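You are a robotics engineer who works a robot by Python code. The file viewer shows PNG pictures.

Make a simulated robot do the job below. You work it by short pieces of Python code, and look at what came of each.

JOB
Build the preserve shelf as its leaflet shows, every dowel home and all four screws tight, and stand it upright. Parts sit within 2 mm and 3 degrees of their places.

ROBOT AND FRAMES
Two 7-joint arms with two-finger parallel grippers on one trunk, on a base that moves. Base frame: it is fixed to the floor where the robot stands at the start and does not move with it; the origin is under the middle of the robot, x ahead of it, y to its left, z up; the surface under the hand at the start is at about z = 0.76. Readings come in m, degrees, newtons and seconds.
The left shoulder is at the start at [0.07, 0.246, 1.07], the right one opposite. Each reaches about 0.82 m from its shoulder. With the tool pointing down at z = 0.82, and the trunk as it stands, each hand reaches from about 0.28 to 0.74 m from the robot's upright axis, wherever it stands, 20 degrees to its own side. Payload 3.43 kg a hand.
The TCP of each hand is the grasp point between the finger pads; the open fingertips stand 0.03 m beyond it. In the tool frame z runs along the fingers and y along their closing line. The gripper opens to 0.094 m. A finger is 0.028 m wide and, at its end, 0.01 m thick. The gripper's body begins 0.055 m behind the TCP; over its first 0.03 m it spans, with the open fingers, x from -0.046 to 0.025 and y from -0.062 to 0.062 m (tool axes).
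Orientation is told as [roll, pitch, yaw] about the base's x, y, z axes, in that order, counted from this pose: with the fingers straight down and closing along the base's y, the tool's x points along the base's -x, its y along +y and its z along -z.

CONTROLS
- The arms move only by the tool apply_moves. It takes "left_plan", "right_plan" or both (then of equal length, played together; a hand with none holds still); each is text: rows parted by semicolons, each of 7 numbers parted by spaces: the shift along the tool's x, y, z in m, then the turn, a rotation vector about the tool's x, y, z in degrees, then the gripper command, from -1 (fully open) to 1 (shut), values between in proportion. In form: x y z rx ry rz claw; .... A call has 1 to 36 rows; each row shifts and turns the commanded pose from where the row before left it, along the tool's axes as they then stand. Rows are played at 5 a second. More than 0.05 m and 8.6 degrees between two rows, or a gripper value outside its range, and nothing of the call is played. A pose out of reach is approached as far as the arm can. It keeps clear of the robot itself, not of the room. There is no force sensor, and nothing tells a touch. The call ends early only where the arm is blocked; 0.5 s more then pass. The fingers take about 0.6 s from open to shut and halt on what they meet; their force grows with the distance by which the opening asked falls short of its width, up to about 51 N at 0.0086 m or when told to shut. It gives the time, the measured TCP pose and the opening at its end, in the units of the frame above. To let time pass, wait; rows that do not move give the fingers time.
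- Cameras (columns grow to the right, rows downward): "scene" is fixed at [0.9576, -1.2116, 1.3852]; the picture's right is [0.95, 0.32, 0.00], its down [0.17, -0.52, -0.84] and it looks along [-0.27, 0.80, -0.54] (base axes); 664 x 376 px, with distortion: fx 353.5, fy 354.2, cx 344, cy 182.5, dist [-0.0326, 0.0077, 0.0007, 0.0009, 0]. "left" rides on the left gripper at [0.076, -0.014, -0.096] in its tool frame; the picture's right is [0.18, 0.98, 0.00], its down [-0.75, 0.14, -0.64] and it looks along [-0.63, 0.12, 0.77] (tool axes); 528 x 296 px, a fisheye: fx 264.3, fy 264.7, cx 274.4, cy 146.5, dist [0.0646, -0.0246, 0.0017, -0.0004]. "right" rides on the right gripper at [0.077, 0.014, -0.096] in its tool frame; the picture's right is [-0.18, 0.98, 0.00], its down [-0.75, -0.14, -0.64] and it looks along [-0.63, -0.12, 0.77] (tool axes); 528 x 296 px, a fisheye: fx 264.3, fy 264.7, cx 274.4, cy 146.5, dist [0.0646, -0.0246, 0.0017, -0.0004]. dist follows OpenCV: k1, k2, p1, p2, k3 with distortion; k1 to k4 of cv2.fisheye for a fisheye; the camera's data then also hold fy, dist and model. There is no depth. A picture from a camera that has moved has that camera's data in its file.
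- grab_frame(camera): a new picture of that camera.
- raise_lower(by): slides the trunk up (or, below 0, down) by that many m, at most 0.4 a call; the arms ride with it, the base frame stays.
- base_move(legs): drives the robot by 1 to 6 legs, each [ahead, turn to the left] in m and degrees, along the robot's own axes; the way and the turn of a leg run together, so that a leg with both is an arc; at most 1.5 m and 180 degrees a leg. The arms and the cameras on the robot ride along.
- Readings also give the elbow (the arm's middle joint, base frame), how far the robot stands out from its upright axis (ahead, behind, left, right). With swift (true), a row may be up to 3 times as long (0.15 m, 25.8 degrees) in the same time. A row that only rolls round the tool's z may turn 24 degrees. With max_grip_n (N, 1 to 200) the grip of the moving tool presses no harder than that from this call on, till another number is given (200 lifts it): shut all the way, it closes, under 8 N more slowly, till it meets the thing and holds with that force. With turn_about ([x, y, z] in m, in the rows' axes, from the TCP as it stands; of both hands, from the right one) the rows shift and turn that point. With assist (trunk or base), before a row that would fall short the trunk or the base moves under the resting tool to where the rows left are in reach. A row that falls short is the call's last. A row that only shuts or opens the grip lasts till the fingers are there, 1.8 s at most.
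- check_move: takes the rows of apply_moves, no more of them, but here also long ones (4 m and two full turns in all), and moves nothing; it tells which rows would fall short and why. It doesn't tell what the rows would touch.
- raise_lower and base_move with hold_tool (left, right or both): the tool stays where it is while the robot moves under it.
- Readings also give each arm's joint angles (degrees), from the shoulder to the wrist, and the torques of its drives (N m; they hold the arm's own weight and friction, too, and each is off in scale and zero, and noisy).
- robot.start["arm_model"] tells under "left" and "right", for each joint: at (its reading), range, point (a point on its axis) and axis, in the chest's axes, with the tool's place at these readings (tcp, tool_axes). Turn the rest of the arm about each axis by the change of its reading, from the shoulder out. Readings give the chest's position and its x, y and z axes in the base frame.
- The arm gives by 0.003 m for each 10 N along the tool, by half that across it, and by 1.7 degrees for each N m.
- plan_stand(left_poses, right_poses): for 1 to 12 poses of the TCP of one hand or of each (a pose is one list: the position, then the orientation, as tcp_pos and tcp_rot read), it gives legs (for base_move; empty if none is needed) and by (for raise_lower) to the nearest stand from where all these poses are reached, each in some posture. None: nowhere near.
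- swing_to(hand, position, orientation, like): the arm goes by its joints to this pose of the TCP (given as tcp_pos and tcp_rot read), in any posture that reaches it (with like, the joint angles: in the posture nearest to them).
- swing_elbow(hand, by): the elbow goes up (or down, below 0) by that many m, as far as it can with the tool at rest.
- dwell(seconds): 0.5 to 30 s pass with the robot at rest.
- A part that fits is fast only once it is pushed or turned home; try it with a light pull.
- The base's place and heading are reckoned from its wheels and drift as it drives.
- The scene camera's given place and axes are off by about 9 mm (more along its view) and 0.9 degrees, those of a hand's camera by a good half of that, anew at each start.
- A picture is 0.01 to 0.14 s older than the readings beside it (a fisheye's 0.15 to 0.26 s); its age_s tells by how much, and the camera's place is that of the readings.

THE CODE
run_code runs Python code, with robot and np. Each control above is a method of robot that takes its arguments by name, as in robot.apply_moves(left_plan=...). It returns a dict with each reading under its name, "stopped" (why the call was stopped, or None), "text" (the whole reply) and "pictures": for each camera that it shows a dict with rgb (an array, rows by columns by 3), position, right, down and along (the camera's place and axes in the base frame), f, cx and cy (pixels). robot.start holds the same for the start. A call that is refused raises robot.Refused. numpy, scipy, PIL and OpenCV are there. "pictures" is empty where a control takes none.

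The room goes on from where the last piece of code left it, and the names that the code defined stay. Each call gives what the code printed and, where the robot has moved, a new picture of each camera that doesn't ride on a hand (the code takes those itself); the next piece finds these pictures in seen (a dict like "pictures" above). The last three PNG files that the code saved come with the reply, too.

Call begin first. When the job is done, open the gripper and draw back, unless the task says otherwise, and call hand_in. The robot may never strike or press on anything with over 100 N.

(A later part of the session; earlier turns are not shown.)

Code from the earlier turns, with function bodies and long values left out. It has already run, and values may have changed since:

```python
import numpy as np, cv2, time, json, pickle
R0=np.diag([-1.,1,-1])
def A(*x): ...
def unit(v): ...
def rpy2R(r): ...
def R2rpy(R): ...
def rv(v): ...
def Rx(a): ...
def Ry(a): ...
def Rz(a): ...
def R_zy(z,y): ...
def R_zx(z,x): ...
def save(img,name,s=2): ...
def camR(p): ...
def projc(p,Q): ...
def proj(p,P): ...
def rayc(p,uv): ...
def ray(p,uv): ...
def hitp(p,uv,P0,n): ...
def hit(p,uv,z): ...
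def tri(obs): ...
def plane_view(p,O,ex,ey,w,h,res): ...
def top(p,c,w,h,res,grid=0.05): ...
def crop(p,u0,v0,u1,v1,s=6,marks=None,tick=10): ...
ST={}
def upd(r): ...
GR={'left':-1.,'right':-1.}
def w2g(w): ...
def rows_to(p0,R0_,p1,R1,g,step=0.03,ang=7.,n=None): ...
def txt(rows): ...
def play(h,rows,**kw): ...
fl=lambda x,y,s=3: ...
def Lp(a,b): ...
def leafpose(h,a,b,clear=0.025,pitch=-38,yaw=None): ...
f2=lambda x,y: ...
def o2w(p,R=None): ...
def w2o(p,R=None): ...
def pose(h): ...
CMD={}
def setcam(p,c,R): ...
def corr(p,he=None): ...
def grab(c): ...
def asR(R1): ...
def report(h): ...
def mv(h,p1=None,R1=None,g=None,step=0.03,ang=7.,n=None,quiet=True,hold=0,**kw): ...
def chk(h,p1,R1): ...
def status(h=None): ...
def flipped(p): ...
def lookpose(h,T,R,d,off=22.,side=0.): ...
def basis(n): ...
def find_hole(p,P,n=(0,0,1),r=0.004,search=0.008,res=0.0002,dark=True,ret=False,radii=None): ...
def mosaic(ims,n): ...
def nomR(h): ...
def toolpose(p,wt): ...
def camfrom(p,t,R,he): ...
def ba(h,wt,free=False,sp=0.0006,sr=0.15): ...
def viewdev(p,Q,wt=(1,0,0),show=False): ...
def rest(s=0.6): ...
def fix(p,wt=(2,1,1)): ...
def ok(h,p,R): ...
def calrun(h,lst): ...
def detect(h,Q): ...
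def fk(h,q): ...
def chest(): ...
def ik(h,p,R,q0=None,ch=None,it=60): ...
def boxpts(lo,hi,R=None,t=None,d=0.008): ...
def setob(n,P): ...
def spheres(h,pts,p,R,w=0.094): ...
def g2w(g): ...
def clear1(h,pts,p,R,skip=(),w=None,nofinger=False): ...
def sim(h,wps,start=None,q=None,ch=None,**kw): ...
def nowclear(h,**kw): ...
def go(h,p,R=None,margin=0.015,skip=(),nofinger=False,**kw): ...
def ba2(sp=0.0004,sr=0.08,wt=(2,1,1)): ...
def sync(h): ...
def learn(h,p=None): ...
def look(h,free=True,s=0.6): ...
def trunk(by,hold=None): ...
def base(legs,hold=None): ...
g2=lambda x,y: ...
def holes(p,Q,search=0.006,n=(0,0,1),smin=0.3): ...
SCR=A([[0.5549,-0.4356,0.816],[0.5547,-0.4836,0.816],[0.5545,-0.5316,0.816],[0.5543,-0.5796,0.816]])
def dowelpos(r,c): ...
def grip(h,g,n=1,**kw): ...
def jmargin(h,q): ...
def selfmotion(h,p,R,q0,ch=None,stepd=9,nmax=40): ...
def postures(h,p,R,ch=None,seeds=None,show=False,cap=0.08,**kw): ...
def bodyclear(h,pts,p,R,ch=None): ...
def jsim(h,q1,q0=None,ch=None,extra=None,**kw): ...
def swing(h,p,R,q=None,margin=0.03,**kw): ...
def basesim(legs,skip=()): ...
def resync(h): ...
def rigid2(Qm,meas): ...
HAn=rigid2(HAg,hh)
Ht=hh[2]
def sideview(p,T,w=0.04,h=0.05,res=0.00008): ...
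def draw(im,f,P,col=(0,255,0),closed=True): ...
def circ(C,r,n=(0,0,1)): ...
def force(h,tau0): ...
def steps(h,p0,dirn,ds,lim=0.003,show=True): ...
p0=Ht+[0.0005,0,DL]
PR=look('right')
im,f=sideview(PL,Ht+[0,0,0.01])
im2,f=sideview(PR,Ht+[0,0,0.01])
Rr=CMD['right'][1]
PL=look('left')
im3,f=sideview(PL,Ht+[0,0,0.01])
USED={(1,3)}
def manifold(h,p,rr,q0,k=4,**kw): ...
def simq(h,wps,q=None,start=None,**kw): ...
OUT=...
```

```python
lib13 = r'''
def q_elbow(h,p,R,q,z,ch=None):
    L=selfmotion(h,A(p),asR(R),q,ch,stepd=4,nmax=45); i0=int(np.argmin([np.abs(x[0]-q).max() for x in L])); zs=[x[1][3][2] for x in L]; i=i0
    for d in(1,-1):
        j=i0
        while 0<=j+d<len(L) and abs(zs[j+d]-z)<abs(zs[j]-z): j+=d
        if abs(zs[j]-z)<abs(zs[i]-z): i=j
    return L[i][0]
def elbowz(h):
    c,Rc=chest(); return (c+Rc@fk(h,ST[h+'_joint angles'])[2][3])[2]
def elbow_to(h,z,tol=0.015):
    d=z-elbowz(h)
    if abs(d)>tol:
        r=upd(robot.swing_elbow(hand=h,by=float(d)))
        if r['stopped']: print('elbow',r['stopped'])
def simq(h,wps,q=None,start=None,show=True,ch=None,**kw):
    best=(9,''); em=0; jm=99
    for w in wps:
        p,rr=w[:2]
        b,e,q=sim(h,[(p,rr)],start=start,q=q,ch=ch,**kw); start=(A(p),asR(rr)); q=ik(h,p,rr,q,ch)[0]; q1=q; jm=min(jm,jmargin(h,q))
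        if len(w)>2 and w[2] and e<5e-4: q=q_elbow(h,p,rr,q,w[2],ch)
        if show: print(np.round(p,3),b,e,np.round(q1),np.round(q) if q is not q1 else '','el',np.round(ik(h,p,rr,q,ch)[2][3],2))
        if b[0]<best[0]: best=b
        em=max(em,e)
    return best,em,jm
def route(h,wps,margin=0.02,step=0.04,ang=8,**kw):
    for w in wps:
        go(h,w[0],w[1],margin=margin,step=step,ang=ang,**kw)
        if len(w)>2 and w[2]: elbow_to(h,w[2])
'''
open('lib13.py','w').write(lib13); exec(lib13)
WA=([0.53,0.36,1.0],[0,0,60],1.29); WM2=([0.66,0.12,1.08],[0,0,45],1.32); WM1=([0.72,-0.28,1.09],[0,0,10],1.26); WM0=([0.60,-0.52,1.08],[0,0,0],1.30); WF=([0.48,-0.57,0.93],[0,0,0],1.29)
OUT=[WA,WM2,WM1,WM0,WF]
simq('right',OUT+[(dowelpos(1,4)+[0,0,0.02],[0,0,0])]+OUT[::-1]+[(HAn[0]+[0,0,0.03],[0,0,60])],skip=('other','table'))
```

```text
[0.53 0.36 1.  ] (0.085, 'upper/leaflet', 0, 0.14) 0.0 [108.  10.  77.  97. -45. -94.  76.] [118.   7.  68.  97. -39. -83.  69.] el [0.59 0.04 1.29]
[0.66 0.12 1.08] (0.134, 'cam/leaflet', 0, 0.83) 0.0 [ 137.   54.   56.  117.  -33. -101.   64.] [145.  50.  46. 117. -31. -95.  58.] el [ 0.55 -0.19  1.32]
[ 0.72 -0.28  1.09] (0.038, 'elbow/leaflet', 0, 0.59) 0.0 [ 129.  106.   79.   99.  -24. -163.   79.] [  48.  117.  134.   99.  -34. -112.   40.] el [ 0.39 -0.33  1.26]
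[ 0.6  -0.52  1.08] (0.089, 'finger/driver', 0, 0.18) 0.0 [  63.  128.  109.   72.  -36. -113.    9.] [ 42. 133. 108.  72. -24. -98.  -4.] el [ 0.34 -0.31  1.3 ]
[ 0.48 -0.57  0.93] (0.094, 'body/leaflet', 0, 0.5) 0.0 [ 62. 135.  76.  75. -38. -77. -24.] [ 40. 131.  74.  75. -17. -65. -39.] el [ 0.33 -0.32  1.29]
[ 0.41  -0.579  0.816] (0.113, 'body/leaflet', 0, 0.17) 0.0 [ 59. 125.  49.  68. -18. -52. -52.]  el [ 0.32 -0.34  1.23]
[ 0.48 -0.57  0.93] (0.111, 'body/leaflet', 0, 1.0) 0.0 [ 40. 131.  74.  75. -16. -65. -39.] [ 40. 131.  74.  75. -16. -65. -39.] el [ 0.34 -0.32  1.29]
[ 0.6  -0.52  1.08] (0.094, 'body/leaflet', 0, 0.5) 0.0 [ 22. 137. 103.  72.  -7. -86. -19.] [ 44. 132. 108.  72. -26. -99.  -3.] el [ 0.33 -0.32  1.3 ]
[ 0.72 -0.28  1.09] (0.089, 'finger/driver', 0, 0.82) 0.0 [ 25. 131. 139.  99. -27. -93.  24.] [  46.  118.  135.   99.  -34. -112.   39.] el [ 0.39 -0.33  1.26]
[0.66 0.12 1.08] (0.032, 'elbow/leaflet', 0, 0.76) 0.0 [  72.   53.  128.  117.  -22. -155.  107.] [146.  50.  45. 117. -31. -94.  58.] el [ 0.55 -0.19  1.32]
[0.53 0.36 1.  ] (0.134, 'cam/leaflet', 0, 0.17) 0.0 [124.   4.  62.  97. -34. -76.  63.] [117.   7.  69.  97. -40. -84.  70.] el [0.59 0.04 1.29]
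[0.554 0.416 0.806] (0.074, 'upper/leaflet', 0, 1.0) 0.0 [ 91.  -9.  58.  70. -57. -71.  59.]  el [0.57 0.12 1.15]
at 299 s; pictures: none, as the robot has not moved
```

```python
c,Rc=chest(); ch=(A(c[0],c[1],1.23),Rc)
q0=ik('right',*CMD['right'],ch=ch)[0]
WA=([0.53,0.36,1.0],[0,0,60],1.31); WM2=([0.70,0.12,1.06],[0,0,45],1.33); WM15=([0.78,-0.10,1.07],[0,0,25],1.30); WM1=([0.74,-0.30,1.08],[0,0,10],1.31); WM0=([0.60,-0.52,1.06],[0,0,0],1.33); WF=([0.48,-0.57,0.93],[0,0,0],1.31)
OUT=[WA,WM2,WM15,WM1,WM0,WF]
simq('right',OUT+[(dowelpos(3,4)+[0,0,0.02],[0,0,0])]+OUT[::-1]+[(HAn[0]+[0,0,0.03],[0,0,60])],q=q0,ch=ch,skip=('other','table'))
print()
simq('right',[WA,WM2[:2],WM15[:2],WM1[:2],WM0[:2],WF[:2]]+[(dowelpos(3,4)+[0,0,0.02],[0,0,0])],q=q0,ch=ch,skip=('other','table'))
```

```text
[0.53 0.36 1.  ] (0.117, 'elbow/leaflet', 0, 0.14) 0.0 [102.   8.  72.  97. -54. -87.  75.] [108.   6.  67.  97. -51. -80.  71.] el [0.6  0.05 1.31]
[0.7  0.12 1.06] (0.133, 'cam/leaflet', 0, 0.77) 0.0 [122.  54.  57. 112. -48. -92.  58.] [126.  53.  51. 112. -47. -89.  56.] el [ 0.59 -0.19  1.33]
[ 0.78 -0.1   1.07] (0.1, 'body/bench', 0, 1.0) 0.0 [ 138.   84.   43.  102.  -49. -110.   51.] [163.  74.  12. 102. -47. -98.  44.] el [ 0.51 -0.29  1.3 ]
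[ 0.74 -0.3   1.08] (0.067, 'elbow/leaflet', 0, 0.67) 0.0001 [ 155.  114.   53.   95.  -45. -156.   65.] [ 44. 114. 126.  95. -44. -98.  30.] el [ 0.41 -0.33  1.31]
[ 0.6  -0.52  1.06] (0.078, 'finger/driver', 0, 0.09) 0.0 [ 58. 128.  97.  76. -39. -92.  -2.] [ 53. 128.  97.  76. -36. -88.  -5.] el [ 0.33 -0.33  1.33]
[ 0.48 -0.57  0.93] (0.091, 'body/leaflet', 0, 0.5) 0.0 [ 70. 131.  67.  71. -43. -70. -26.] [ 53. 126.  65.  71. -26. -61. -37.] el [ 0.33 -0.34  1.31]
[ 0.506 -0.579  0.816] (0.089, 'fore/leaflet', 0, 1.0) 0.0001 [ 81. 107.  29.  50. -15. -55. -46.]  el [ 0.39 -0.34  1.22]
[ 0.48 -0.57  0.93] (0.102, 'fore/leaflet', 0, 0.2) 0.0001 [ 52. 126.  65.  71. -25. -60. -38.] [ 52. 126.  65.  71. -25. -60. -38.] el [ 0.33 -0.34  1.31]
[ 0.6  -0.52  1.06] (0.091, 'body/leaflet', 0, 0.5) 0.0 [ 33. 130.  98.  76. -22. -77. -16.] [ 52. 128.  97.  76. -35. -88.  -5.] el [ 0.33 -0.33  1.33]
[ 0.74 -0.3   1.08] (0.078, 'finger/driver', 0, 0.91) 0.0 [ 35. 117. 130.  95. -41. -93.  26.] [ 44. 114. 126.  95. -44. -98.  30.] el [ 0.41 -0.33  1.31]
[ 0.78 -0.1   1.07] (0.079, 'finger/driver', 0, 0.11) 0.0001 [  42.   82.  146.  102.  -51. -124.   59.] [ 161.   77.   16.  102.  -47. -101.   46.] el [ 0.51 -0.29  1.29]
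[0.7  0.12 1.06] (0.107, 'body/bench', 0, 0.1) 0.0 [137.  45.  37. 112. -42. -78.  48.] [126.  53.  51. 112. -47. -89.  55.] el [ 0.59 -0.19  1.33]
[0.53 0.36 1.  ] (0.133, 'cam/leaflet', 0, 0.23) 0.0 [111.   5.  64.  97. -48. -76.  69.] [107.   6.  67.  97. -51. -81.  71.] el [0.6  0.05 1.31]
[0.554 0.416 0.806] (0.088, 'elbow/leaflet', 0, 1.0) 0.0 [ 80. -11.  59.  61. -65. -70.  56.]  el [0.56 0.13 1.16]

[0.53 0.36 1.  ] (0.117, 'elbow/leaflet', 0, 0.14) 0.0 [102.   8.  72.  97. -54. -87.  75.] [108.   6.  67.  97. -51. -80.  71.] el [0.6  0.05 1.31]
[0.7  0.12 1.06] (0.133, 'cam/leaflet', 0, 0.77) 0.0 [122.  54.  57. 112. -48. -92.  58.]  el [ 0.59 -0.19  1.32]
[ 0.78 -0.1   1.07] (0.1, 'body/bench', 0, 1.0) 0.0 [ 131.   84.   51.  102.  -50. -111.   52.]  el [ 0.51 -0.3   1.25]
[ 0.74 -0.3   1.08] (0.079, 'finger/driver', 0, 0.89) 0.0 [ 135.  110.   64.   95.  -49. -139.   54.]  el [ 0.42 -0.33  1.17]
[ 0.6  -0.52  1.06] (0.078, 'finger/driver', 0, 0.09) 0.0 [ 140.  126.   87.   76.  -61. -159.   35.]  el [ 0.36 -0.32  1.12]
[ 0.48 -0.57  0.93] (0.065, 'fore/leaflet', 0, 0.62) 0.0 [ 155.  143.   95.   71. -103. -140.   -9.]  el [ 0.34 -0.28  1.04]
[ 0.506 -0.579  0.816] (0.042, 'fore/leaflet', 0, 1.0) 0.0 [ 156.  140.   83.   50. -118. -107.  -27.]  el [ 0.36 -0.28  1.04]
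at 299 s; pictures: none, as the robot has not moved
```

```python
WA=([0.53,0.36,1.0],[0,0,60],1.31); WM2=([0.70,0.12,1.06],[0,0,45]); WM15=([0.77,-0.10,1.075],[0,0,25]); WM1=([0.73,-0.30,1.085],[0,0,10]); WM0=([0.60,-0.52,1.07],[0,0,0]); WF=([0.48,-0.56,0.93],[0,0,0])
OUT=[WA,WM2+(1.28,),WM15,WM1+(1.27,),WM0+(1.31,),WF]
BACK=[WF+(1.29,),WM0+(1.28,),WM1+(1.22,),WM15,WM2+(1.32,),WA]
go('left',[0.46,0.62,0.98],[0,-30,-85])
go('right',[0.50,0.39,0.93],[0,0,60])
trunk(0.07); resync('left'); resync('right'); status()
print(simq('right',OUT+BACK,skip=('table',),show=False))
route('right',OUT); status('right')
```

```text
left [0.4595 0.619  1.049 ] [  0.1 -30.  -85.2] w 0.0942 q [94.2, 76.5, 82.6, 100.5, -27.9, -102.1, -56.1] el [0.1177 0.6825 1.236 ]
right [0.5016 0.3899 1.0005] [ 0.2  0.  60.3] w 0.0005 q [105.3, -0.2, 70.0, 92.5, -50.7, -82.8, 74.9] el [0.5919 0.0855 1.2969]
chest [0.1796 0.1393 1.2305] base [0.1978, 0.1089, 15.8]
((0.084, 'finger/driver', 0, 0.89), 0.0001, np.float64(12.708370269317413))
right [ 0.4783 -0.5594  0.93  ] [ 0.1 -0.2  0. ] w 0.0005 q [81.2, 135.9, 68.7, 75.0, -53.6, -77.3, -19.4] el [ 0.2619 -0.3362  1.2502]
chest [0.1819 0.1377 1.2331] base [0.1978, 0.1089, 15.8]
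at 320 s; pictures: scene
```

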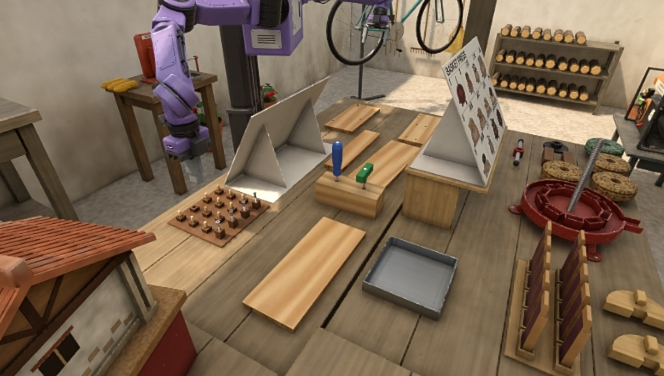

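```python
def locfix(views,search=0.012,present=(0,1,2,3)):
    global SCR
    M={}
    for p,rr in views:
        go('right',p,rr,g=-1); P=look('right')
        for j in present:
            o=find_hole(P,SCR[j],r=0.0019,search=search,res=0.0001)
            if o and o['e']<0.00015 and 0.0013<o['r']<0.0021 and o['s']>0.15: M.setdefault(j,[]).append(o['P'])
    print({j:np.round((A(v)-SCR[j])[:,:2]*1e3,1).tolist() for j,v in M.items()})
    return rigid2(SCR,{j:np.median(v,0) for j,v in M.items()}),P
Sn,P=locfix([([0.51,-0.535,0.89],[0,0,-15]),([0.49,-0.525,0.89],[0,0,0])]); print(Sn)
save(top(P,[0.52,-0.51,0.816],0.22,0.12,0.0002,grid=0.02),'b.png',1)
```

```text
{0: [[-4.7, -3.4]], 1: [[-5.0, -3.3], [-5.5, -2.9]], 2: [[-5.1, -3.1], [-5.7, -2.8]], 3: [[-5.6, -3.1], [-6.0, -2.7]]}
[[ 0.5501 -0.4387  0.816 ]
 [ 0.5496 -0.4867  0.816 ]
 [ 0.549  -0.5347  0.816 ]
 [ 0.5485 -0.5827  0.816 ]]
at 323 s; pictures: scene, b.png
```

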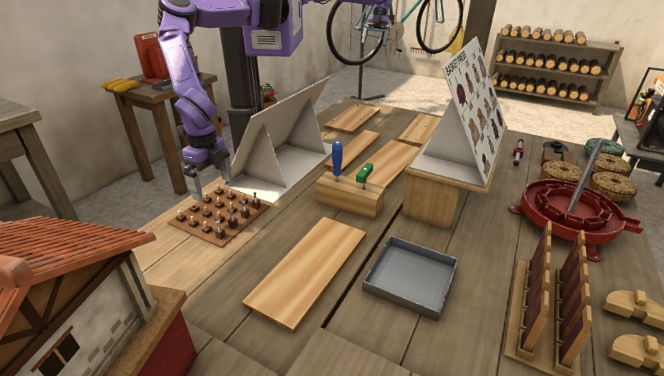

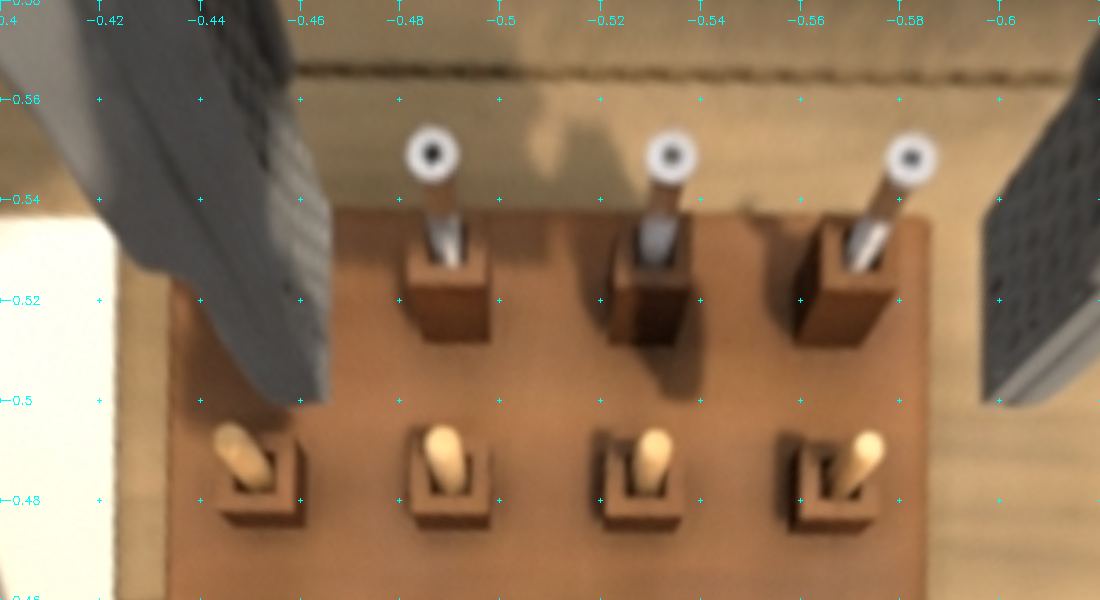

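```python
SCR=Sn
lib14 = r'''
def meas(h,s=0.5):
    rest(s); p=grab(h); return toolpose(p,(0,1,1))
def pick_dowel(r,c,rr=(0,0,0),margin=0.012):
    D=dowelpos(r,c); R=asR(rr); tip=lambda dz: D+[0,0,dz-0.011]-R@A(0,0,0.030)
    mv('right',g=w2g(0.026)); go('right',tip(0.05),R,margin=margin); P0=look('right')
    go('right',tip(0),R,step=0.015,margin=margin); P1=look('right')
    w=grip('right',1,2); t,Rt=meas('right'); t=(t+CMD['right'][0])/2
    mv('right',tip(0.016),step=0.006); mv('right',tip(0.07)); w=ST['right_width']
    print('dowel',r,c,'width',w); assert 0.005<w<0.0085
    USED.add((r,c))
    global DTIP,DR
    DTIP=R.T@(D-[0,0,0.030]-t); DR=R
    im,f=sideview(P1,D-[0,0,0.008],0.03,0.04); draw(im,f,circ(D,0.003)); draw(im,f,circ(D-[0,0,0.02],0.004)); print('tip in tool',np.round(DTIP*1e3,1))
    return im
def insert_dowel(H,yaw,Q=None,j=None,depth=0.011,off=(0,0,0),margin=0.008,skip=(),press=0.015):
    R=Rz(yaw)@DR; tcp=lambda P,dz: A(P)+[0,0,dz]-R@DTIP
    go('right',tcp(H,0.045),R,margin=margin,skip=skip); P=look('right')
    o=find_hole(P,H,search=0.005,ret=True); print('hole',np.round((o['P']-H)*1e3,1),'r %.1f s %.2f e %.2f'%(o['r']*1e3,o['s'],o['e']*1e3))
    assert o['s']>0.25 and o['e']<0.0004 and 0.003<o['r']<0.0046
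    H=o['P']+(CMD['right'][0]-P['tool'][0])*[.5,.5,0]+A(off)
    go('right',tcp(H,0.002),R,step=0.015,margin=margin,skip=skip); rest(0.4)
    for k,(a,b) in enumerate([(0,0),(.8,0),(-.8,0),(0,.8),(0,-.8),(1.5,0),(-1.5,0),(.8,.8),(-.8,-.8),(.8,-.8),(-.8,.8)]):
        Hk=H+Rz(yaw)@A(a,b,0)*1e-3
        if k: mv('right',tcp(Hk,0.001),step=0.002)
        mv('right',tcp(Hk,-0.005),step=0.0015); t,_=meas('right'); d=tcp(Hk,0)[2]-t[2]
        print('try',k,'depth %.1f'%(d*1e3),'lat',np.round((t-CMD['right'][0])[:2]*1e3,1))
        if d>0.0023: break
        mv('right',tcp(Hk,0.001),step=0.003)
    else: raise RuntimeError('no entry')
    out=[]
    for dd in(depth,depth+press*0.55,depth+press*0.8,depth+press):
        play('right',rows_to(*CMD['right'],tcp(Hk,-dd),R,1,0.002)); CMD['right']=(tcp(Hk,-dd),R)
        if ST['stopped']: sync('right'); raise RuntimeError('stopped')
        t,_=meas('right'); out.append((round(dd*1e3,1),round((tcp(Hk,0)[2]-t[2])*1e3,1)))
    print('cmd/actual depth',out)
    dfin=out[-1][1]*1e-3
    mv('right',tcp(Hk,-dfin),step=0.005); grip('right',w2g(0.024),2); mv('right',tcp(Hk,0.02),step=0.012)
    return Hk,o['im']
def tap(H,top,press=0.015,R=None):
    "press a dowel's top with the shut fingertips, give its height over H"
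    R=CMD['right'][1] if R is None else R; tcp=lambda dz: A(H)+[0,0,top+dz]-R@A(0,-0.004,0.030)
    grip('right',1,2); mv('right',tcp(0.004),R,step=0.015); out=[]
    for dz in(-0.003,-press):
        play('right',rows_to(*CMD['right'],tcp(dz),R,1,0.002)); CMD['right']=(tcp(dz),R)
        if ST['stopped']: sync('right'); raise RuntimeError('stopped')
        t,_=meas('right'); out.append(round((t[2]-tcp(0)[2]+top)*1e3,1))
    mv('right',tcp(0.001),step=0.005); mv('right',tcp(0.03)); print('stands out (light, hard press)',out)
'''
open('lib14.py','w').write(lib14); exec(lib14)
go('right',[0.47,-0.56,0.90],[0,0,0])
im=pick_dowel(1,4)
route('right',BACK); status('right'); save(im,'a.png',1)
```

```text
dowel 1 4 width 0.0062
tip in tool [-0.   0.2 49.1]
right [0.5275 0.3606 0.9982] [-0.2  0.2 60.2] w 0.0062 q [111.4, 4.4, 64.4, 97.3, -48.1, -77.2, 69.2] el [0.5948 0.0612 1.3183]
chest [0.1803 0.1389 1.2252] base [0.1978, 0.1089, 15.8]
at 348 s; pictures: scene, a.png
```

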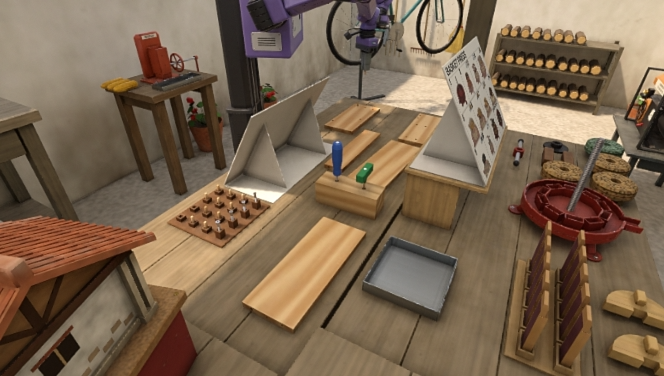

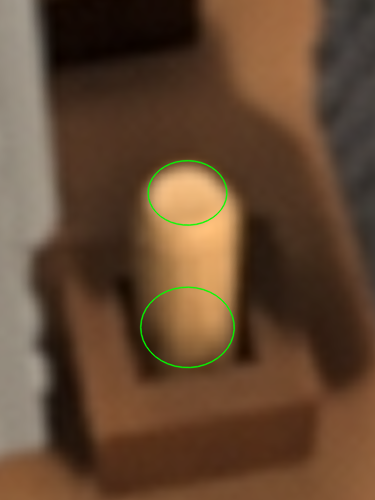

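```python
H0,im=insert_dowel(HAn[0],60,skip=('table',)); tap(H0,0.019); P=look('right')
im2,f=sideview(P,H0+[0,0,0.01]); draw(im2,f,circ(H0,0.004)); draw(im2,f,circ(H0+[0,0,0.019],0.003)); save(mosaic([im,im2],2),'a.png',1)
```

```text
hole [ 0.5 -0.2  0. ] r 3.7 s 0.71 e 0.04
Traceback (most recent call last):
  File "code53", line 2, in <module>
    H0,im=insert_dowel(HAn[0],60,skip=('table',)); tap(H0,0.019); P=look('right')
          ~~~~~~~~~~~~^^^^^^^^^^^^^^^^^^^^^^^^^^^
Refused: 0.4 is not a number from 0.5 to 30
at 351 s; pictures: scene
```

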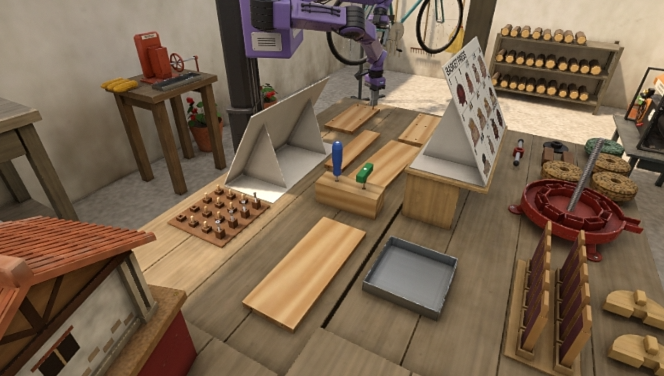

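```python
lib14=lib14.replace('rest(0.4)','rest(0.5)'); open('lib14.py','w').write(lib14); exec(lib14)
H0,im=insert_dowel(HAn[0],60,skip=('table',)); tap(H0,0.019); P=look('right')
im2,f=sideview(P,H0+[0,0,0.01]); draw(im2,f,circ(H0,0.004)); draw(im2,f,circ(H0+[0,0,0.019],0.003)); save(mosaic([im,im2],2),'a.png',1)
```

```text
hole [ 1.  -0.2  0. ] r 3.7 s 0.69 e 0.06
try 0 depth 3.0 lat [-1.2  2. ]
cmd/actual depth [(11.0, np.float64(8.2)), (19.2, np.float64(11.5)), (23.0, np.float64(14.3)), (26.0, np.float64(18.9))]
STOPPED stopped in row 1 (right hand): the arm was blocked; the commanded pose is now the measured one
stands out (light, hard press) [np.float64(20.4), np.float64(18.7)]
at 373 s; pictures: scene, a.png
```

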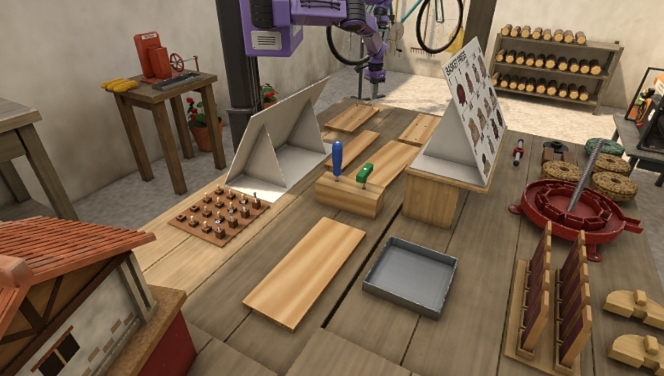

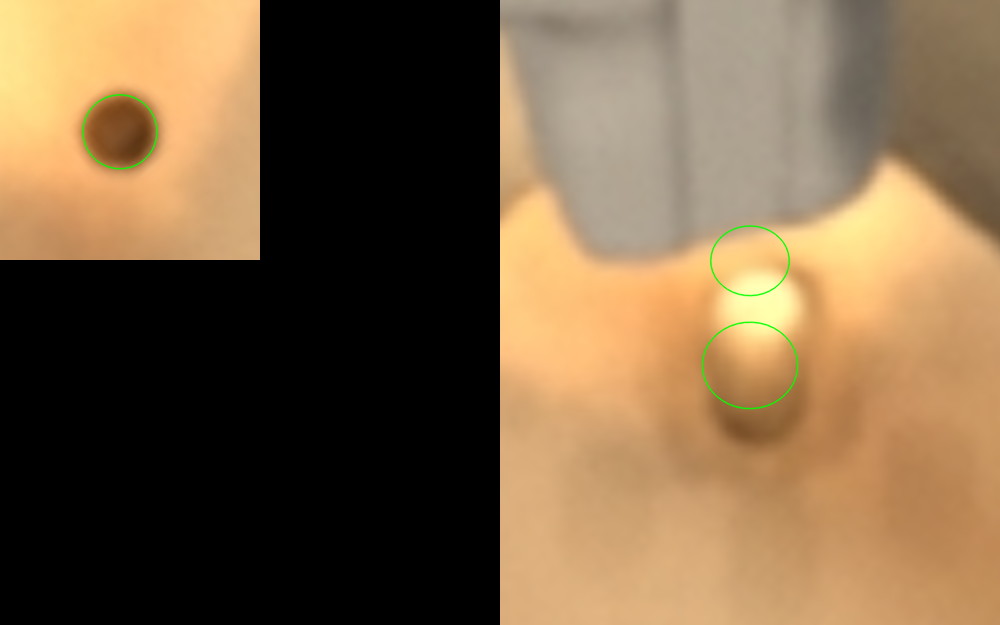

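```python
report('right'); print(ST['text'][:300]); resync('right')
go('right',[0.515,0.385,0.90],[0,0,60],g=-1,skip=('table',)); P=look('right')
hh=holes(P,HAn,0.006); print({j:np.round((v-HAn[j])*1000,1) for j,v in hh.items()})
p,R=lookpose('left',HAn[1]+[0,0,0.005],[0,-50,-90],0.22,24); print(p)
go('right',[0.55,0.30,0.98],[0,0,60]); go('left',p,R,margin=0.015); PL=look('left')
ims=[]
for j in(0,2):
    im,f=sideview(PL,HAn[j]+[0,0,0.01]); draw(im,f,circ(HAn[j],0.004)); draw(im,f,circ(HAn[j]+[0,0,0.019],0.003)); ims.append(im)
save(mosaic(ims,2),'a.png',1); save(mosaic([flipped(P),flipped(PL)],2),'b.png',1.5)
```

```text
right at [0.5506 0.4195 0.8538] [-0.1  0.2 60.3] err mm [-1.3  1.1 -1.3] deg [-0.2  0.   0.2] w 0.0
clock: 372.5
left_tcp_pos: [0.5463, 0.5446, 1.0485]
left_tcp_rot: [0.1, -30.1, -93.7]
left_width: 0.0942
left_joint angles: [96.5, 76.6, 80.1, 100.6, -27.5, -101.9, -56.4]
left_joint torques: [12.42, -0.46, 10.74, 1.44, 0.42, 0.3, 0.0]
left_elbow: [0.2153, 0.657, 1.2325]
right_tcp_pos: [0.6066, 0.33
{1: array([-1.3, -3.5,  0. ])}
[0.5171 0.4949 0.8682]
at 380 s; pictures: scene, a.png, b.png
```

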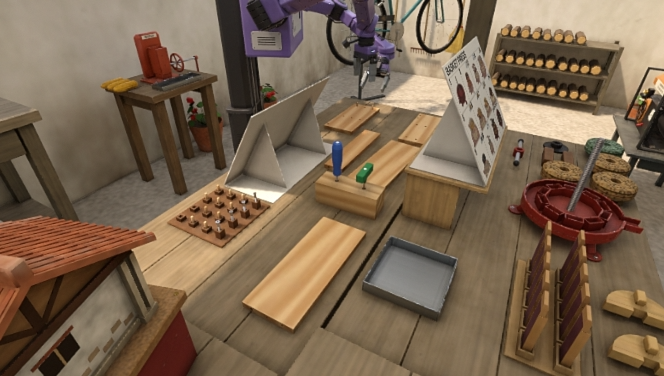

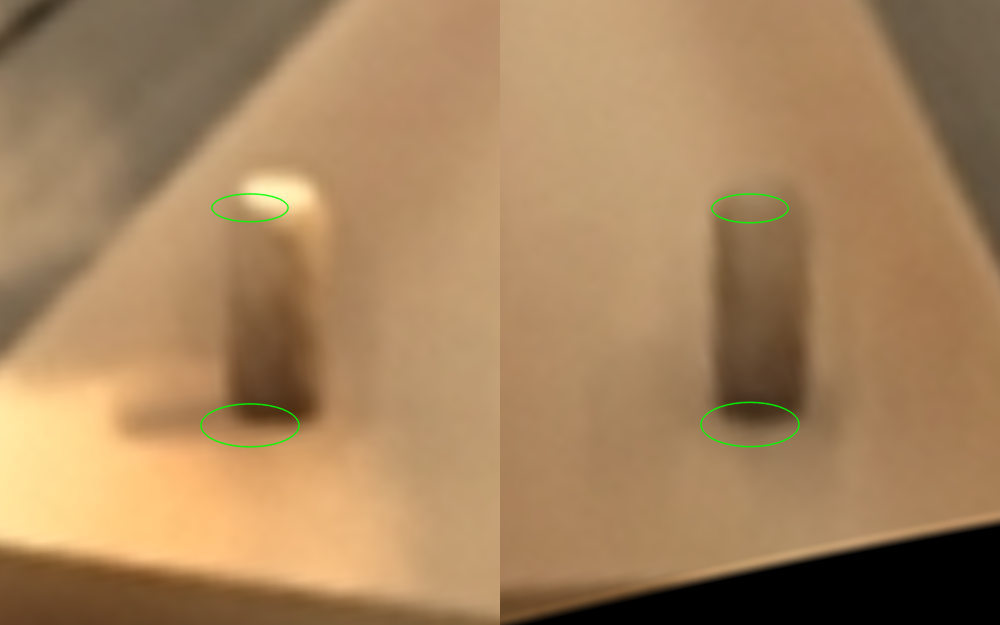

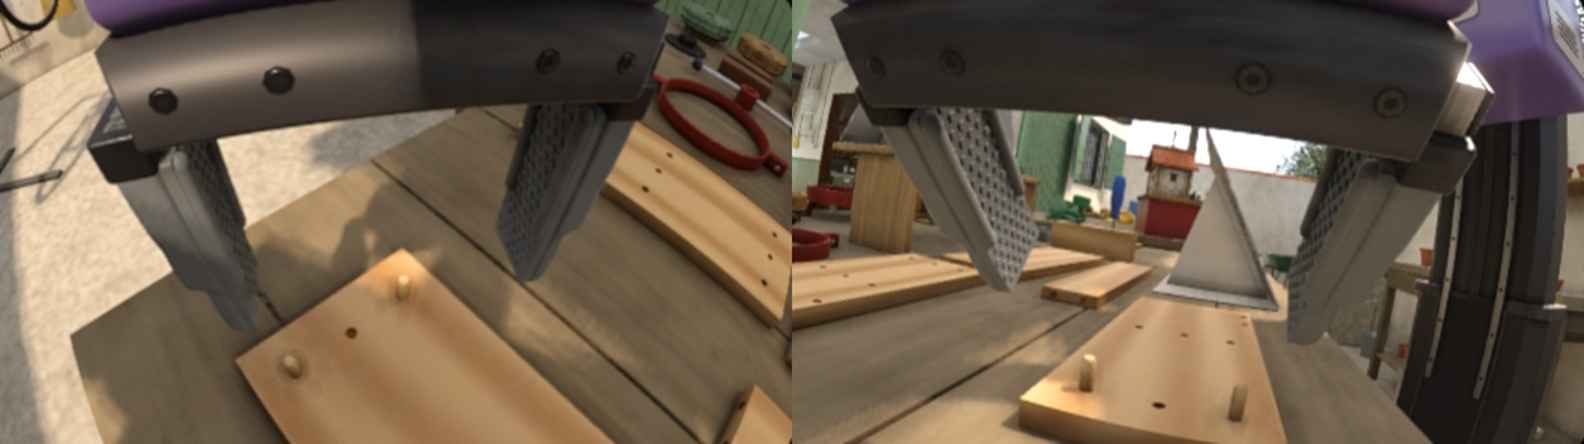

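```python
HAn=HAn+[-0.0013,-0.0035,0]
go('left',[0.46,0.62,1.0],[0,-30,-85])
elbow_to('right',1.33)
go('right',[0.70,0.08,1.06],[0,0,70]); P1=look('right')
go('right',[0.70,-0.08,1.06],[0,0,75]); P2=look('right'); status('right')
save(top(P2,[0.75,0.1,0.776],0.7,0.4,0.0006),'a.png',1)
save(top(P1,[0.72,0.28,0.776],0.6,0.45,0.0006),'b.png',1)
```

```text
right [ 0.6997 -0.082   1.0609] [-0.1  0.  75. ] w 0.0935 q [144.3, 98.4, 42.3, 122.4, -50.1, -122.7, 18.6] el [ 0.4671 -0.32    1.2045]
chest [0.1816 0.1388 1.2317] base [0.1978, 0.1089, 15.8]
at 388 s; pictures: scene, a.png, b.png
```

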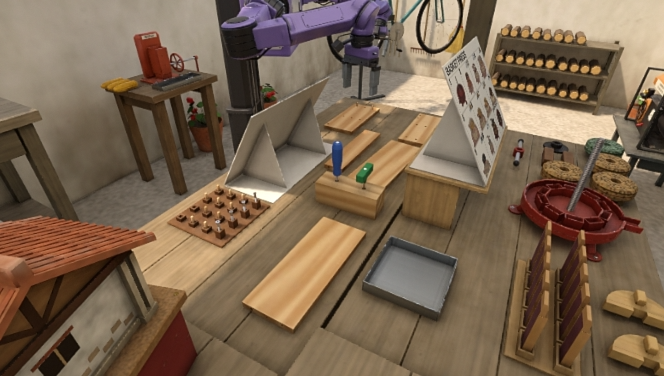

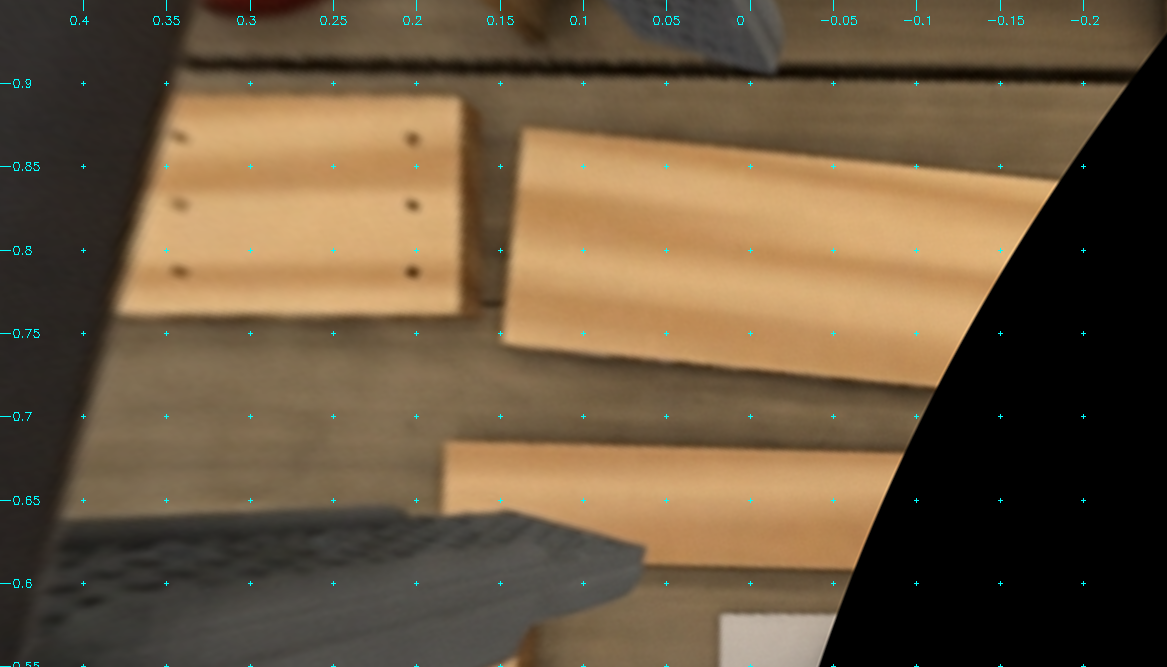

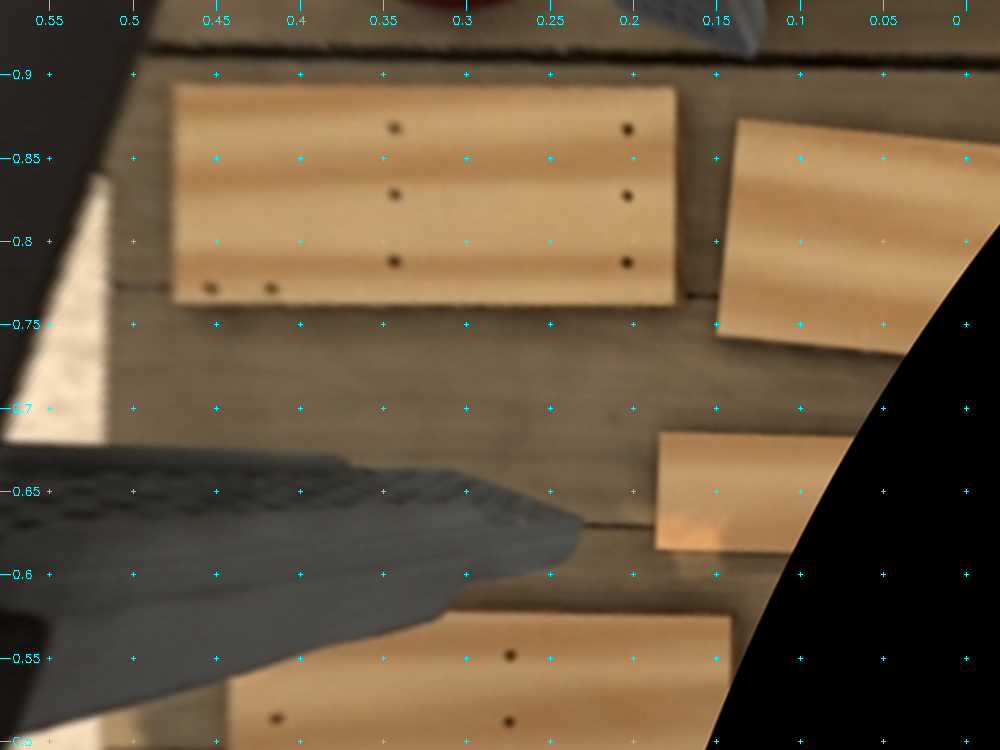

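```python
Rg=Rz(88.6)@Ry(-12)@R0; tipR=A(0.646,0.021,0.7655); pg=tipR-Rg@A(0,0,0.03)
Rp=Rz(90)@Ry(-12)@R0; pp=A(0.80,0.30,0.7655+0.016)-Rp@A(0,0,0.03)
w=[([0.67,0.04,1.02],Rg,1.33),(pg+[0,0,0.08],Rg,1.33),(pg,Rg),(pg+[0,0,0.05],Rg),(pp+[0,0,0.034],Rp),(pp,Rp)]
simq('right',w,skip=('table',))
```

```text
[0.67 0.04 1.02] (0.07, 'finger/leaflet', 0, 1.0) 0.0 [140.  81.  33. 128. -61. -82.   1.] [160.  67.   9. 128. -57. -66.  -7.] el [ 0.52 -0.27  1.33]
[0.646 0.015 0.875] (0.052, 'finger/leaflet', 0, 1.0) 0.0 [131.  68.  11. 124. -86. -44.  -6.] [134.  53.   2. 124. -82. -28.  -9.] el [ 0.57 -0.21  1.33]
[0.646 0.015 0.795] (0.037, 'finger/leaflet', 0, 1.0) 0.0 [112.  50.  12. 114. -98. -20.   1.]  el [ 0.61 -0.18  1.28]
[0.646 0.015 0.845] (0.04, 'finger/leaflet', 0, 0.33) 0.0 [126.  52.   6. 121. -88. -24.  -5.]  el [ 0.59 -0.2   1.31]
[0.8   0.294 0.845] (0.069, 'finger/leaflet', 0, 0.08) 0.0001 [ 88.  12.  50.  53. -41. -55. -23.]  el [0.62 0.02 1.2 ]
[0.8   0.294 0.811] (0.087, 'body/bench', 0, 1.0) 0.0 [ 82.  10.  50.  46. -41. -54. -26.]  el [0.62 0.04 1.17]
at 388 s; pictures: none, as the robot has not moved
```

```python
def grip(h,g,n=1,**kw):
    GR[h]=g; r=play(h,[[0]*6+[g]]*n,**kw)
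    if r['stopped']: sync(h)
    return ST[h+'_width']
route('right',[([0.67,0.04,1.02],Rg,1.31),(pg+[0,0,0.08],Rg,1.31)],skip=('table',)); P=look('right'); save(flipped(P),'a.png',1.5)
go('right',pg,Rg,step=0.015,skip=('table',)); print(grip('right',1,2)); report('right')
mv('right',pg+[0,0,0.05],step=0.012); P=look('right',free=False); report('right'); save(flipped(P),'b.png',1.5)
```

```text
0.0695
right at [0.6448 0.015  0.7941] [  0.  -12.2  88.6] err mm [-1.1  0.2 -0.7] deg [ 0.2 -0.  -0. ] w 0.0695
right at [0.6447 0.014  0.8451] [  0.  -12.1  88.6] err mm [-1.1 -0.7  0.3] deg [ 0.1 -0.  -0. ] w 0.0695
at 399 s; pictures: scene, a.png, b.png
```

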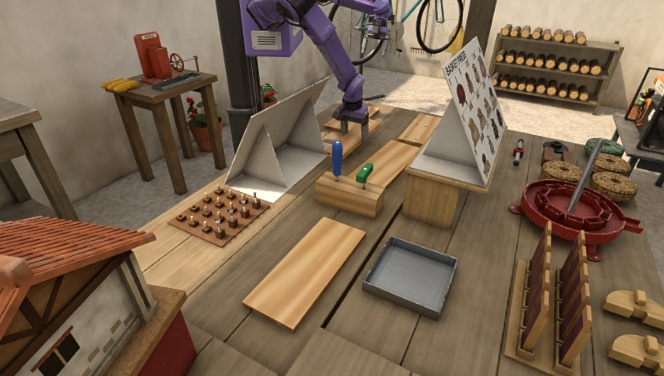

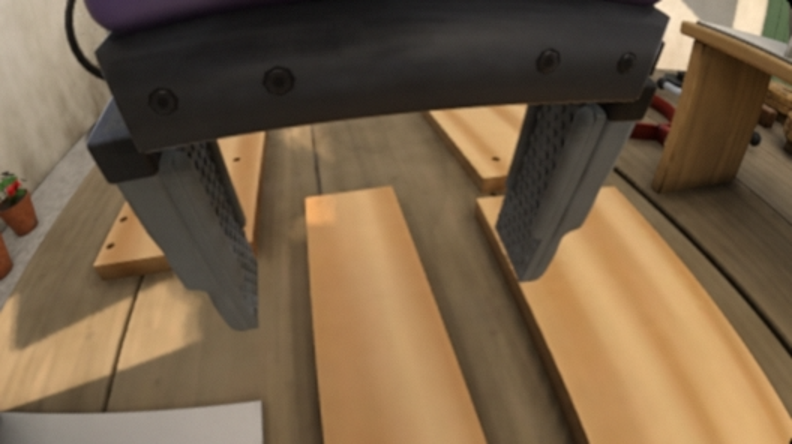

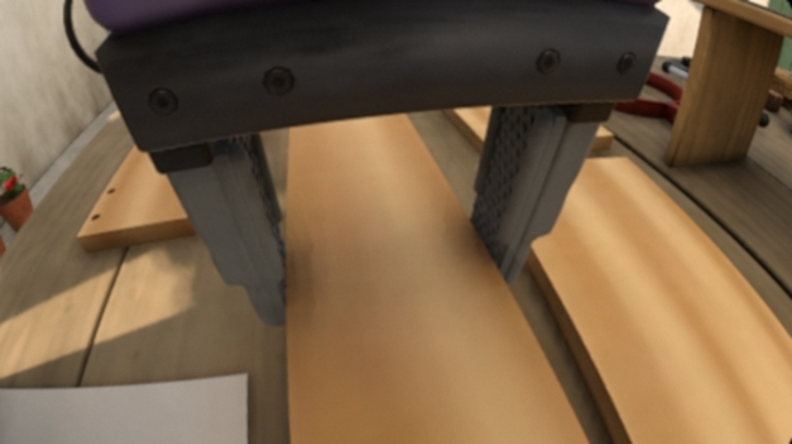

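```python
pp=A(0.802,0.31,0.7655+0.016)-Rp@A(0,0,0.03)
go('right',pp+[0,0,0.034],Rp,skip=('table',)); mv('right',pp+[0,0,0.0003],step=0.008); rest(); report('right'); grip('right',-1,2); mv('right',pp+[0,0,0.06],step=0.015); P=look('right')
Rd=Rz(-5.7)@R0
w=[([0.78,0.1,0.95],[0,0,45],1.3),([0.785,-0.02,0.88],Rd),([0.785,-0.02,0.803],Rd),([0.672,0.0,0.803],[0,0,0]),([0.672,0.33,0.803],[0,0,0])]
simq('right',w,skip=('table',))
Rd=Rz(84.3)@R0
w=[([0.78,0.1,0.95],[0,0,85],1.3),([0.785,-0.02,0.88],Rd),([0.785,-0.02,0.803],Rd),([0.672,0.0,0.803],[0,0,90]),([0.672,0.33,0.803],[0,0,90])]
simq('right',w,skip=('table',))
save(flipped(P),'a.png',1.5)
```

```text
right at [0.8033 0.3033 0.8104] [  0.3 -12.   90. ] err mm [ 1.3 -0.5 -0.7] deg [-0.   0.3  0.1] w 0.0695
[0.78 0.1  0.95] (0.057, 'finger/bench', 0, 0.56) 0.0 [124.  34.  26.  94. -41. -59.  26.] [115.  44.  41.  94. -52. -70.  35.] el [ 0.61 -0.14  1.3 ]
[ 0.785 -0.02   0.88 ] (0.083, 'finger/bench', 0, 0.14) 0.0 [116.  55.  27.  94. -59. -58.  70.]  el [ 0.59 -0.2   1.28]
[ 0.785 -0.02   0.803] (0.067, 'body/bench', 0, 1.0) 0.0 [101.  50.  30.  85. -61. -47.  66.]  el [ 0.61 -0.17  1.24]
[0.672 0.    0.803] (0.05, 'cam/leaflet', 0, 1.0) 0.0 [111.  50.  19. 110. -86. -40.  89.]  el [ 0.61 -0.18  1.27]
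[0.672 0.33  0.803] (0.066, 'cam/leaflet', 0, 0.07) 0.0 [ 88.   2.  47.  65. -55. -59.  97.]  el [0.6  0.07 1.2 ]
[0.78 0.1  0.95] (0.056, 'finger/bench', 0, 0.56) 0.0 [119.  40.  34.  94. -48. -65.  -8.] [115.  44.  41.  94. -52. -70.  -5.] el [ 0.61 -0.14  1.3 ]
[ 0.785 -0.02   0.88 ] (0.053, 'finger/bench', 0, 1.0) 0.0 [111.  60.  35.  94. -63. -63. -17.]  el [ 0.59 -0.21  1.26]
[ 0.785 -0.02   0.803] (0.053, 'finger/bench', 0, 1.0) 0.0 [ 98.  53.  37.  85. -65. -51. -22.]  el [ 0.61 -0.18  1.23]
[0.672 0.    0.803] (0.05, 'finger/leaflet', 0, 1.0) 0.0 [106.  57.  27. 110. -88. -48.  -1.]  el [ 0.6  -0.2   1.25]
[0.672 0.33  0.803] (0.063, 'finger/leaflet', 0, 0.07) 0.0 [ 86.   4.  52.  65. -59. -62.   9.]  el [0.61 0.06 1.19]
at 406 s; pictures: scene, a.png
```

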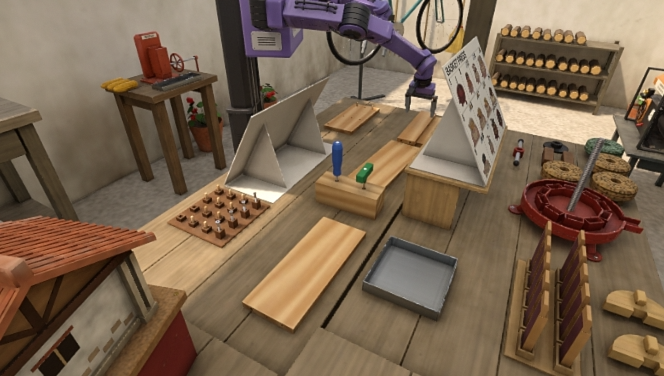

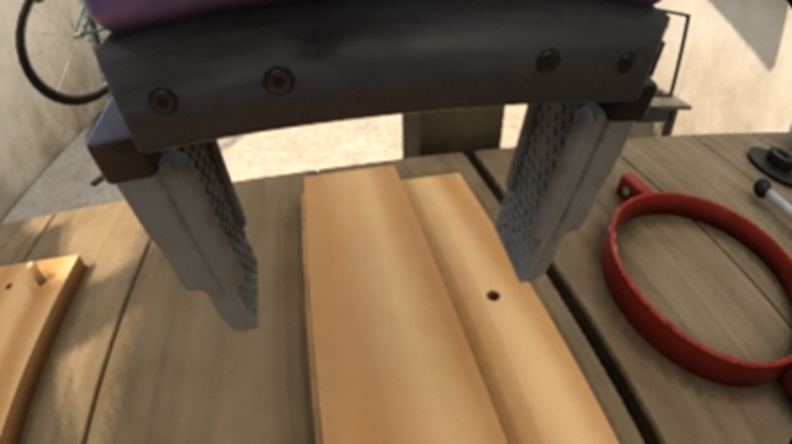

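```python
Rd=Rz(-5.7)@R0
route('right',[([0.77,0.15,0.93],[0,0,50],1.3),([0.792,-0.021,0.86],Rd),([0.792,-0.021,0.81],Rd)],skip=('table',)); look('right')
mv('right',[0.792,-0.021,0.802],step=0.003)
go('right',[0.671,-0.01,0.802],[0,0,0],step=0.012,skip=('table',)); P1=look('right',free=False); report('right')
go('right',[0.671,0.30,0.802],[0,0,0],step=0.015,skip=('table',)); mv('right',[0.671,0.298,0.807],step=0.004); go('right',[0.68,0.22,0.97],[0,0,60],skip=('table',)); P=look('right')
save(top(P,[0.66,0.35,0.776],0.5,0.3,0.0006),'a.png',1)
```

```text
right at [ 0.6731 -0.0089  0.8059] [ 0.  -0.2 -0.2] err mm [2.1 1.1 3.9] deg [-0.  -0.2 -0.2] w 0.0935
right at [0.6709 0.2989 0.8074] [ 0.   0.  -0.1] err mm [-0.1 -1.1  5.4] deg [ 0.   0.  -0.1] w 0.0932
at 427 s; pictures: scene, a.png
```

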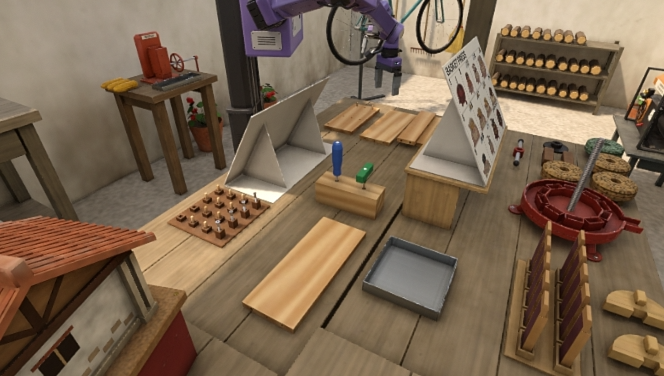

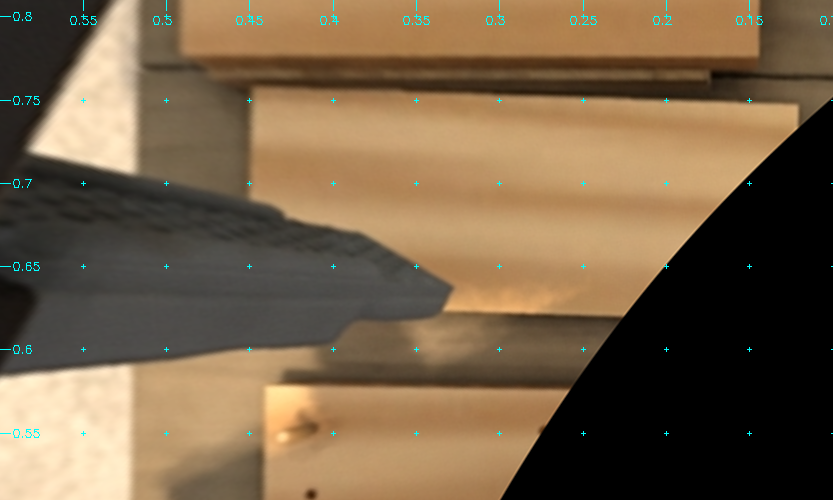

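```python
setob('table',boxpts([0.336,-0.805,0.72],[1.2,0.543,0.76]))
c,Rc=chest()
RH=R_zx([1,0,0],[0,1,0]); RV=R_zx([1,0,0],[0,0,1]); RVd=R_zx([1,0,0],[0,0,-1])
for z in(1.23,1.15):
    ch=(A(c[0],c[1],z),Rc); print('trunk',z)
    for nm,p,R in[('grasp',[0.655,0.605,0.768],RH),('pre',[0.57,0.605,0.768],RH),('up',[0.655,0.62,1.05],RH),('vert',[0.485,0.413,1.04],RV),('vert far',[0.57,0.413,1.04],RV),('flipgrip',[0.49,0.413,0.90],RV),('flipped',[0.55,0.413,0.97],RVd)]:
        print(nm); postures('left',p,R,ch=ch,show=2,skip=('other',),cap=0.03)
```

```text
trunk 1.23
grasp
  2.33 [  35.   29.  102.   44. -135.   53. -100.] cl 0.012 fore/table jm 29 el [0.24 0.56 1.01] body 0.160
  2.33 [  37.   30.   96.   44. -130.   55. -102.] cl 0.012 fore/table jm 34 el [0.25 0.57 1.02] body 0.163
pre
  2.34 [  20.   43.  114.   64. -138.   52. -106.] cl 0.013 fore/table jm 26 el [0.15 0.59 1.02] body 0.196
  2.33 [  23.   44.  108.   64. -134.   55. -108.] cl 0.013 fore/table jm 30 el [0.16 0.6  1.02] body 0.199
up
  3.27 [  43.   65.  117.  104.  -70.   20. -141.] cl 0.185 finger/post jm 30 el [0.14 0.67 1.13] body 0.266
  3.27 [  48.   66.  110.  104.  -71.   22. -139.] cl 0.185 finger/post jm 33 el [0.15 0.67 1.14] body 0.269
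vert
vert far
  2.69 [ 127.  -12.   12.  134. -146. -120.   38.] cl 0.230 fore/table jm 10 el [0.39 0.43 1.38] body 0.122
  2.68 [ 126.   -7.   13.  134. -150. -119.   32.] cl 0.230 fore/table jm 10 el [0.39 0.46 1.37] body 0.122
flipgrip
  3.19 [ -5.  55. 122. 120. 102. -50. -46.] cl 0.091 body/table jm 24 el [0.05 0.59 1.04] body 0.140
  3.18 [  0.  56. 116. 120. 105. -53. -45.] cl 0.091 body/table jm 24 el [0.07 0.6  1.05] body 0.141
flipped
  2.94 [  5.  52. 125. 126. -79.  44. -90.] cl 0.108 cam/table jm 18 el [0.09 0.6  1.03] body 0.119
  2.93 [ 10.  54. 119. 126. -79.  48. -89.] cl 0.108 cam/table jm 18 el [0.1  0.61 1.04] body 0.120
trunk 1.15
grasp
  2.37 [  27.   42.  120.   71. -130.   34. -105.] cl 0.012 fore/table jm 27 el [0.18 0.6  0.95] body 0.196
  2.36 [  30.   43.  114.   71. -126.   37. -107.] cl 0.012 fore/table jm 33 el [0.19 0.6  0.96] body 0.201
pre
  2.36 [  19.   56.  116.   86. -123.   43. -114.] cl 0.013 fore/table jm 31 el [0.12 0.63 0.98] body 0.237
  2.36 [  15.   54.  122.   86. -126.   41. -112.] cl 0.013 fore/table jm 25 el [0.11 0.62 0.97] body 0.233
up
  3.26 [  83.   71.   82.  111.  -52.   24. -146.] cl 0.185 finger/post jm 26 el [0.14 0.68 1.13] body 0.282
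  3.26 [  88.   71.   76.  111.  -54.   25. -143.] cl 0.185 finger/post jm 29 el [0.15 0.68 1.14] body 0.282
vert
vert far
  2.28 [ 141.   10.   20.  142. -163. -101.   12.] cl 0.230 fore/table jm 1 el [0.31 0.51 1.35] body 0.118
  2.25 [ 45.  62. 108. 142. -45.  61.  71.] cl 0.227 fore/table jm 2 el [0.15 0.66 1.04] body 0.115
flipgrip
  2.57 [150. 137. -27. 135. 106. -25. -75.] cl 0.091 body/table jm 9 el [-0.01  0.53  0.95] body 0.082
  2.57 [153. 133. -30. 135. 109. -30. -72.] cl 0.091 body/table jm 9 el [-0.    0.55  0.95] body 0.084
flipped
  2.46 [  -1.   50.  139.  138.  -55.   42. -114.] cl 0.108 cam/table jm 6 el [0.08 0.59 0.95] body 0.090
  2.45 [   4.   53.  134.  138.  -57.   45. -110.] cl 0.108 cam/table jm 6 el [0.09 0.61 0.96] body 0.092
at 427 s; pictures: none, as the robot has not moved
```

```python
Rd=Rz(-1.7)@R0
route('right',[([0.684,0.195,0.86],Rd),([0.684,0.195,0.81],Rd)],skip=('table',)); look('right')
mv('right',[0.684,0.195,0.8015],step=0.003)
print(sim('right',[([0.675,0.35,0.8015],[0,0,0])],skip=('table',)),chk('right',[0.675,0.35,0.8015],[0,0,0])[:200])
go('right',[0.672,0.33,0.8015],[0,0,0],step=0.012,skip=('table',)); mv('right',[0.672,0.328,0.807],step=0.004); go('right',[0.68,0.27,0.97],[0,0,75],skip=('table',)); P=look('right')
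save(top(P,[0.66,0.42,0.776],0.5,0.3,0.0006),'a.png',1)
```

```text
right at [0.6843 0.1966 0.8066] [ 0.   0.  -1.6] err mm [0.3 1.6 5.1] deg [ 0.  -0.   0.1] w 0.0938
((0.101, 'elbow/leaflet', 0, 1.0), 0.0, array([ 86.,  -3.,  47.,  57., -51., -61.,  94.])) every row is in reach
at 439 s; pictures: scene, a.png
```

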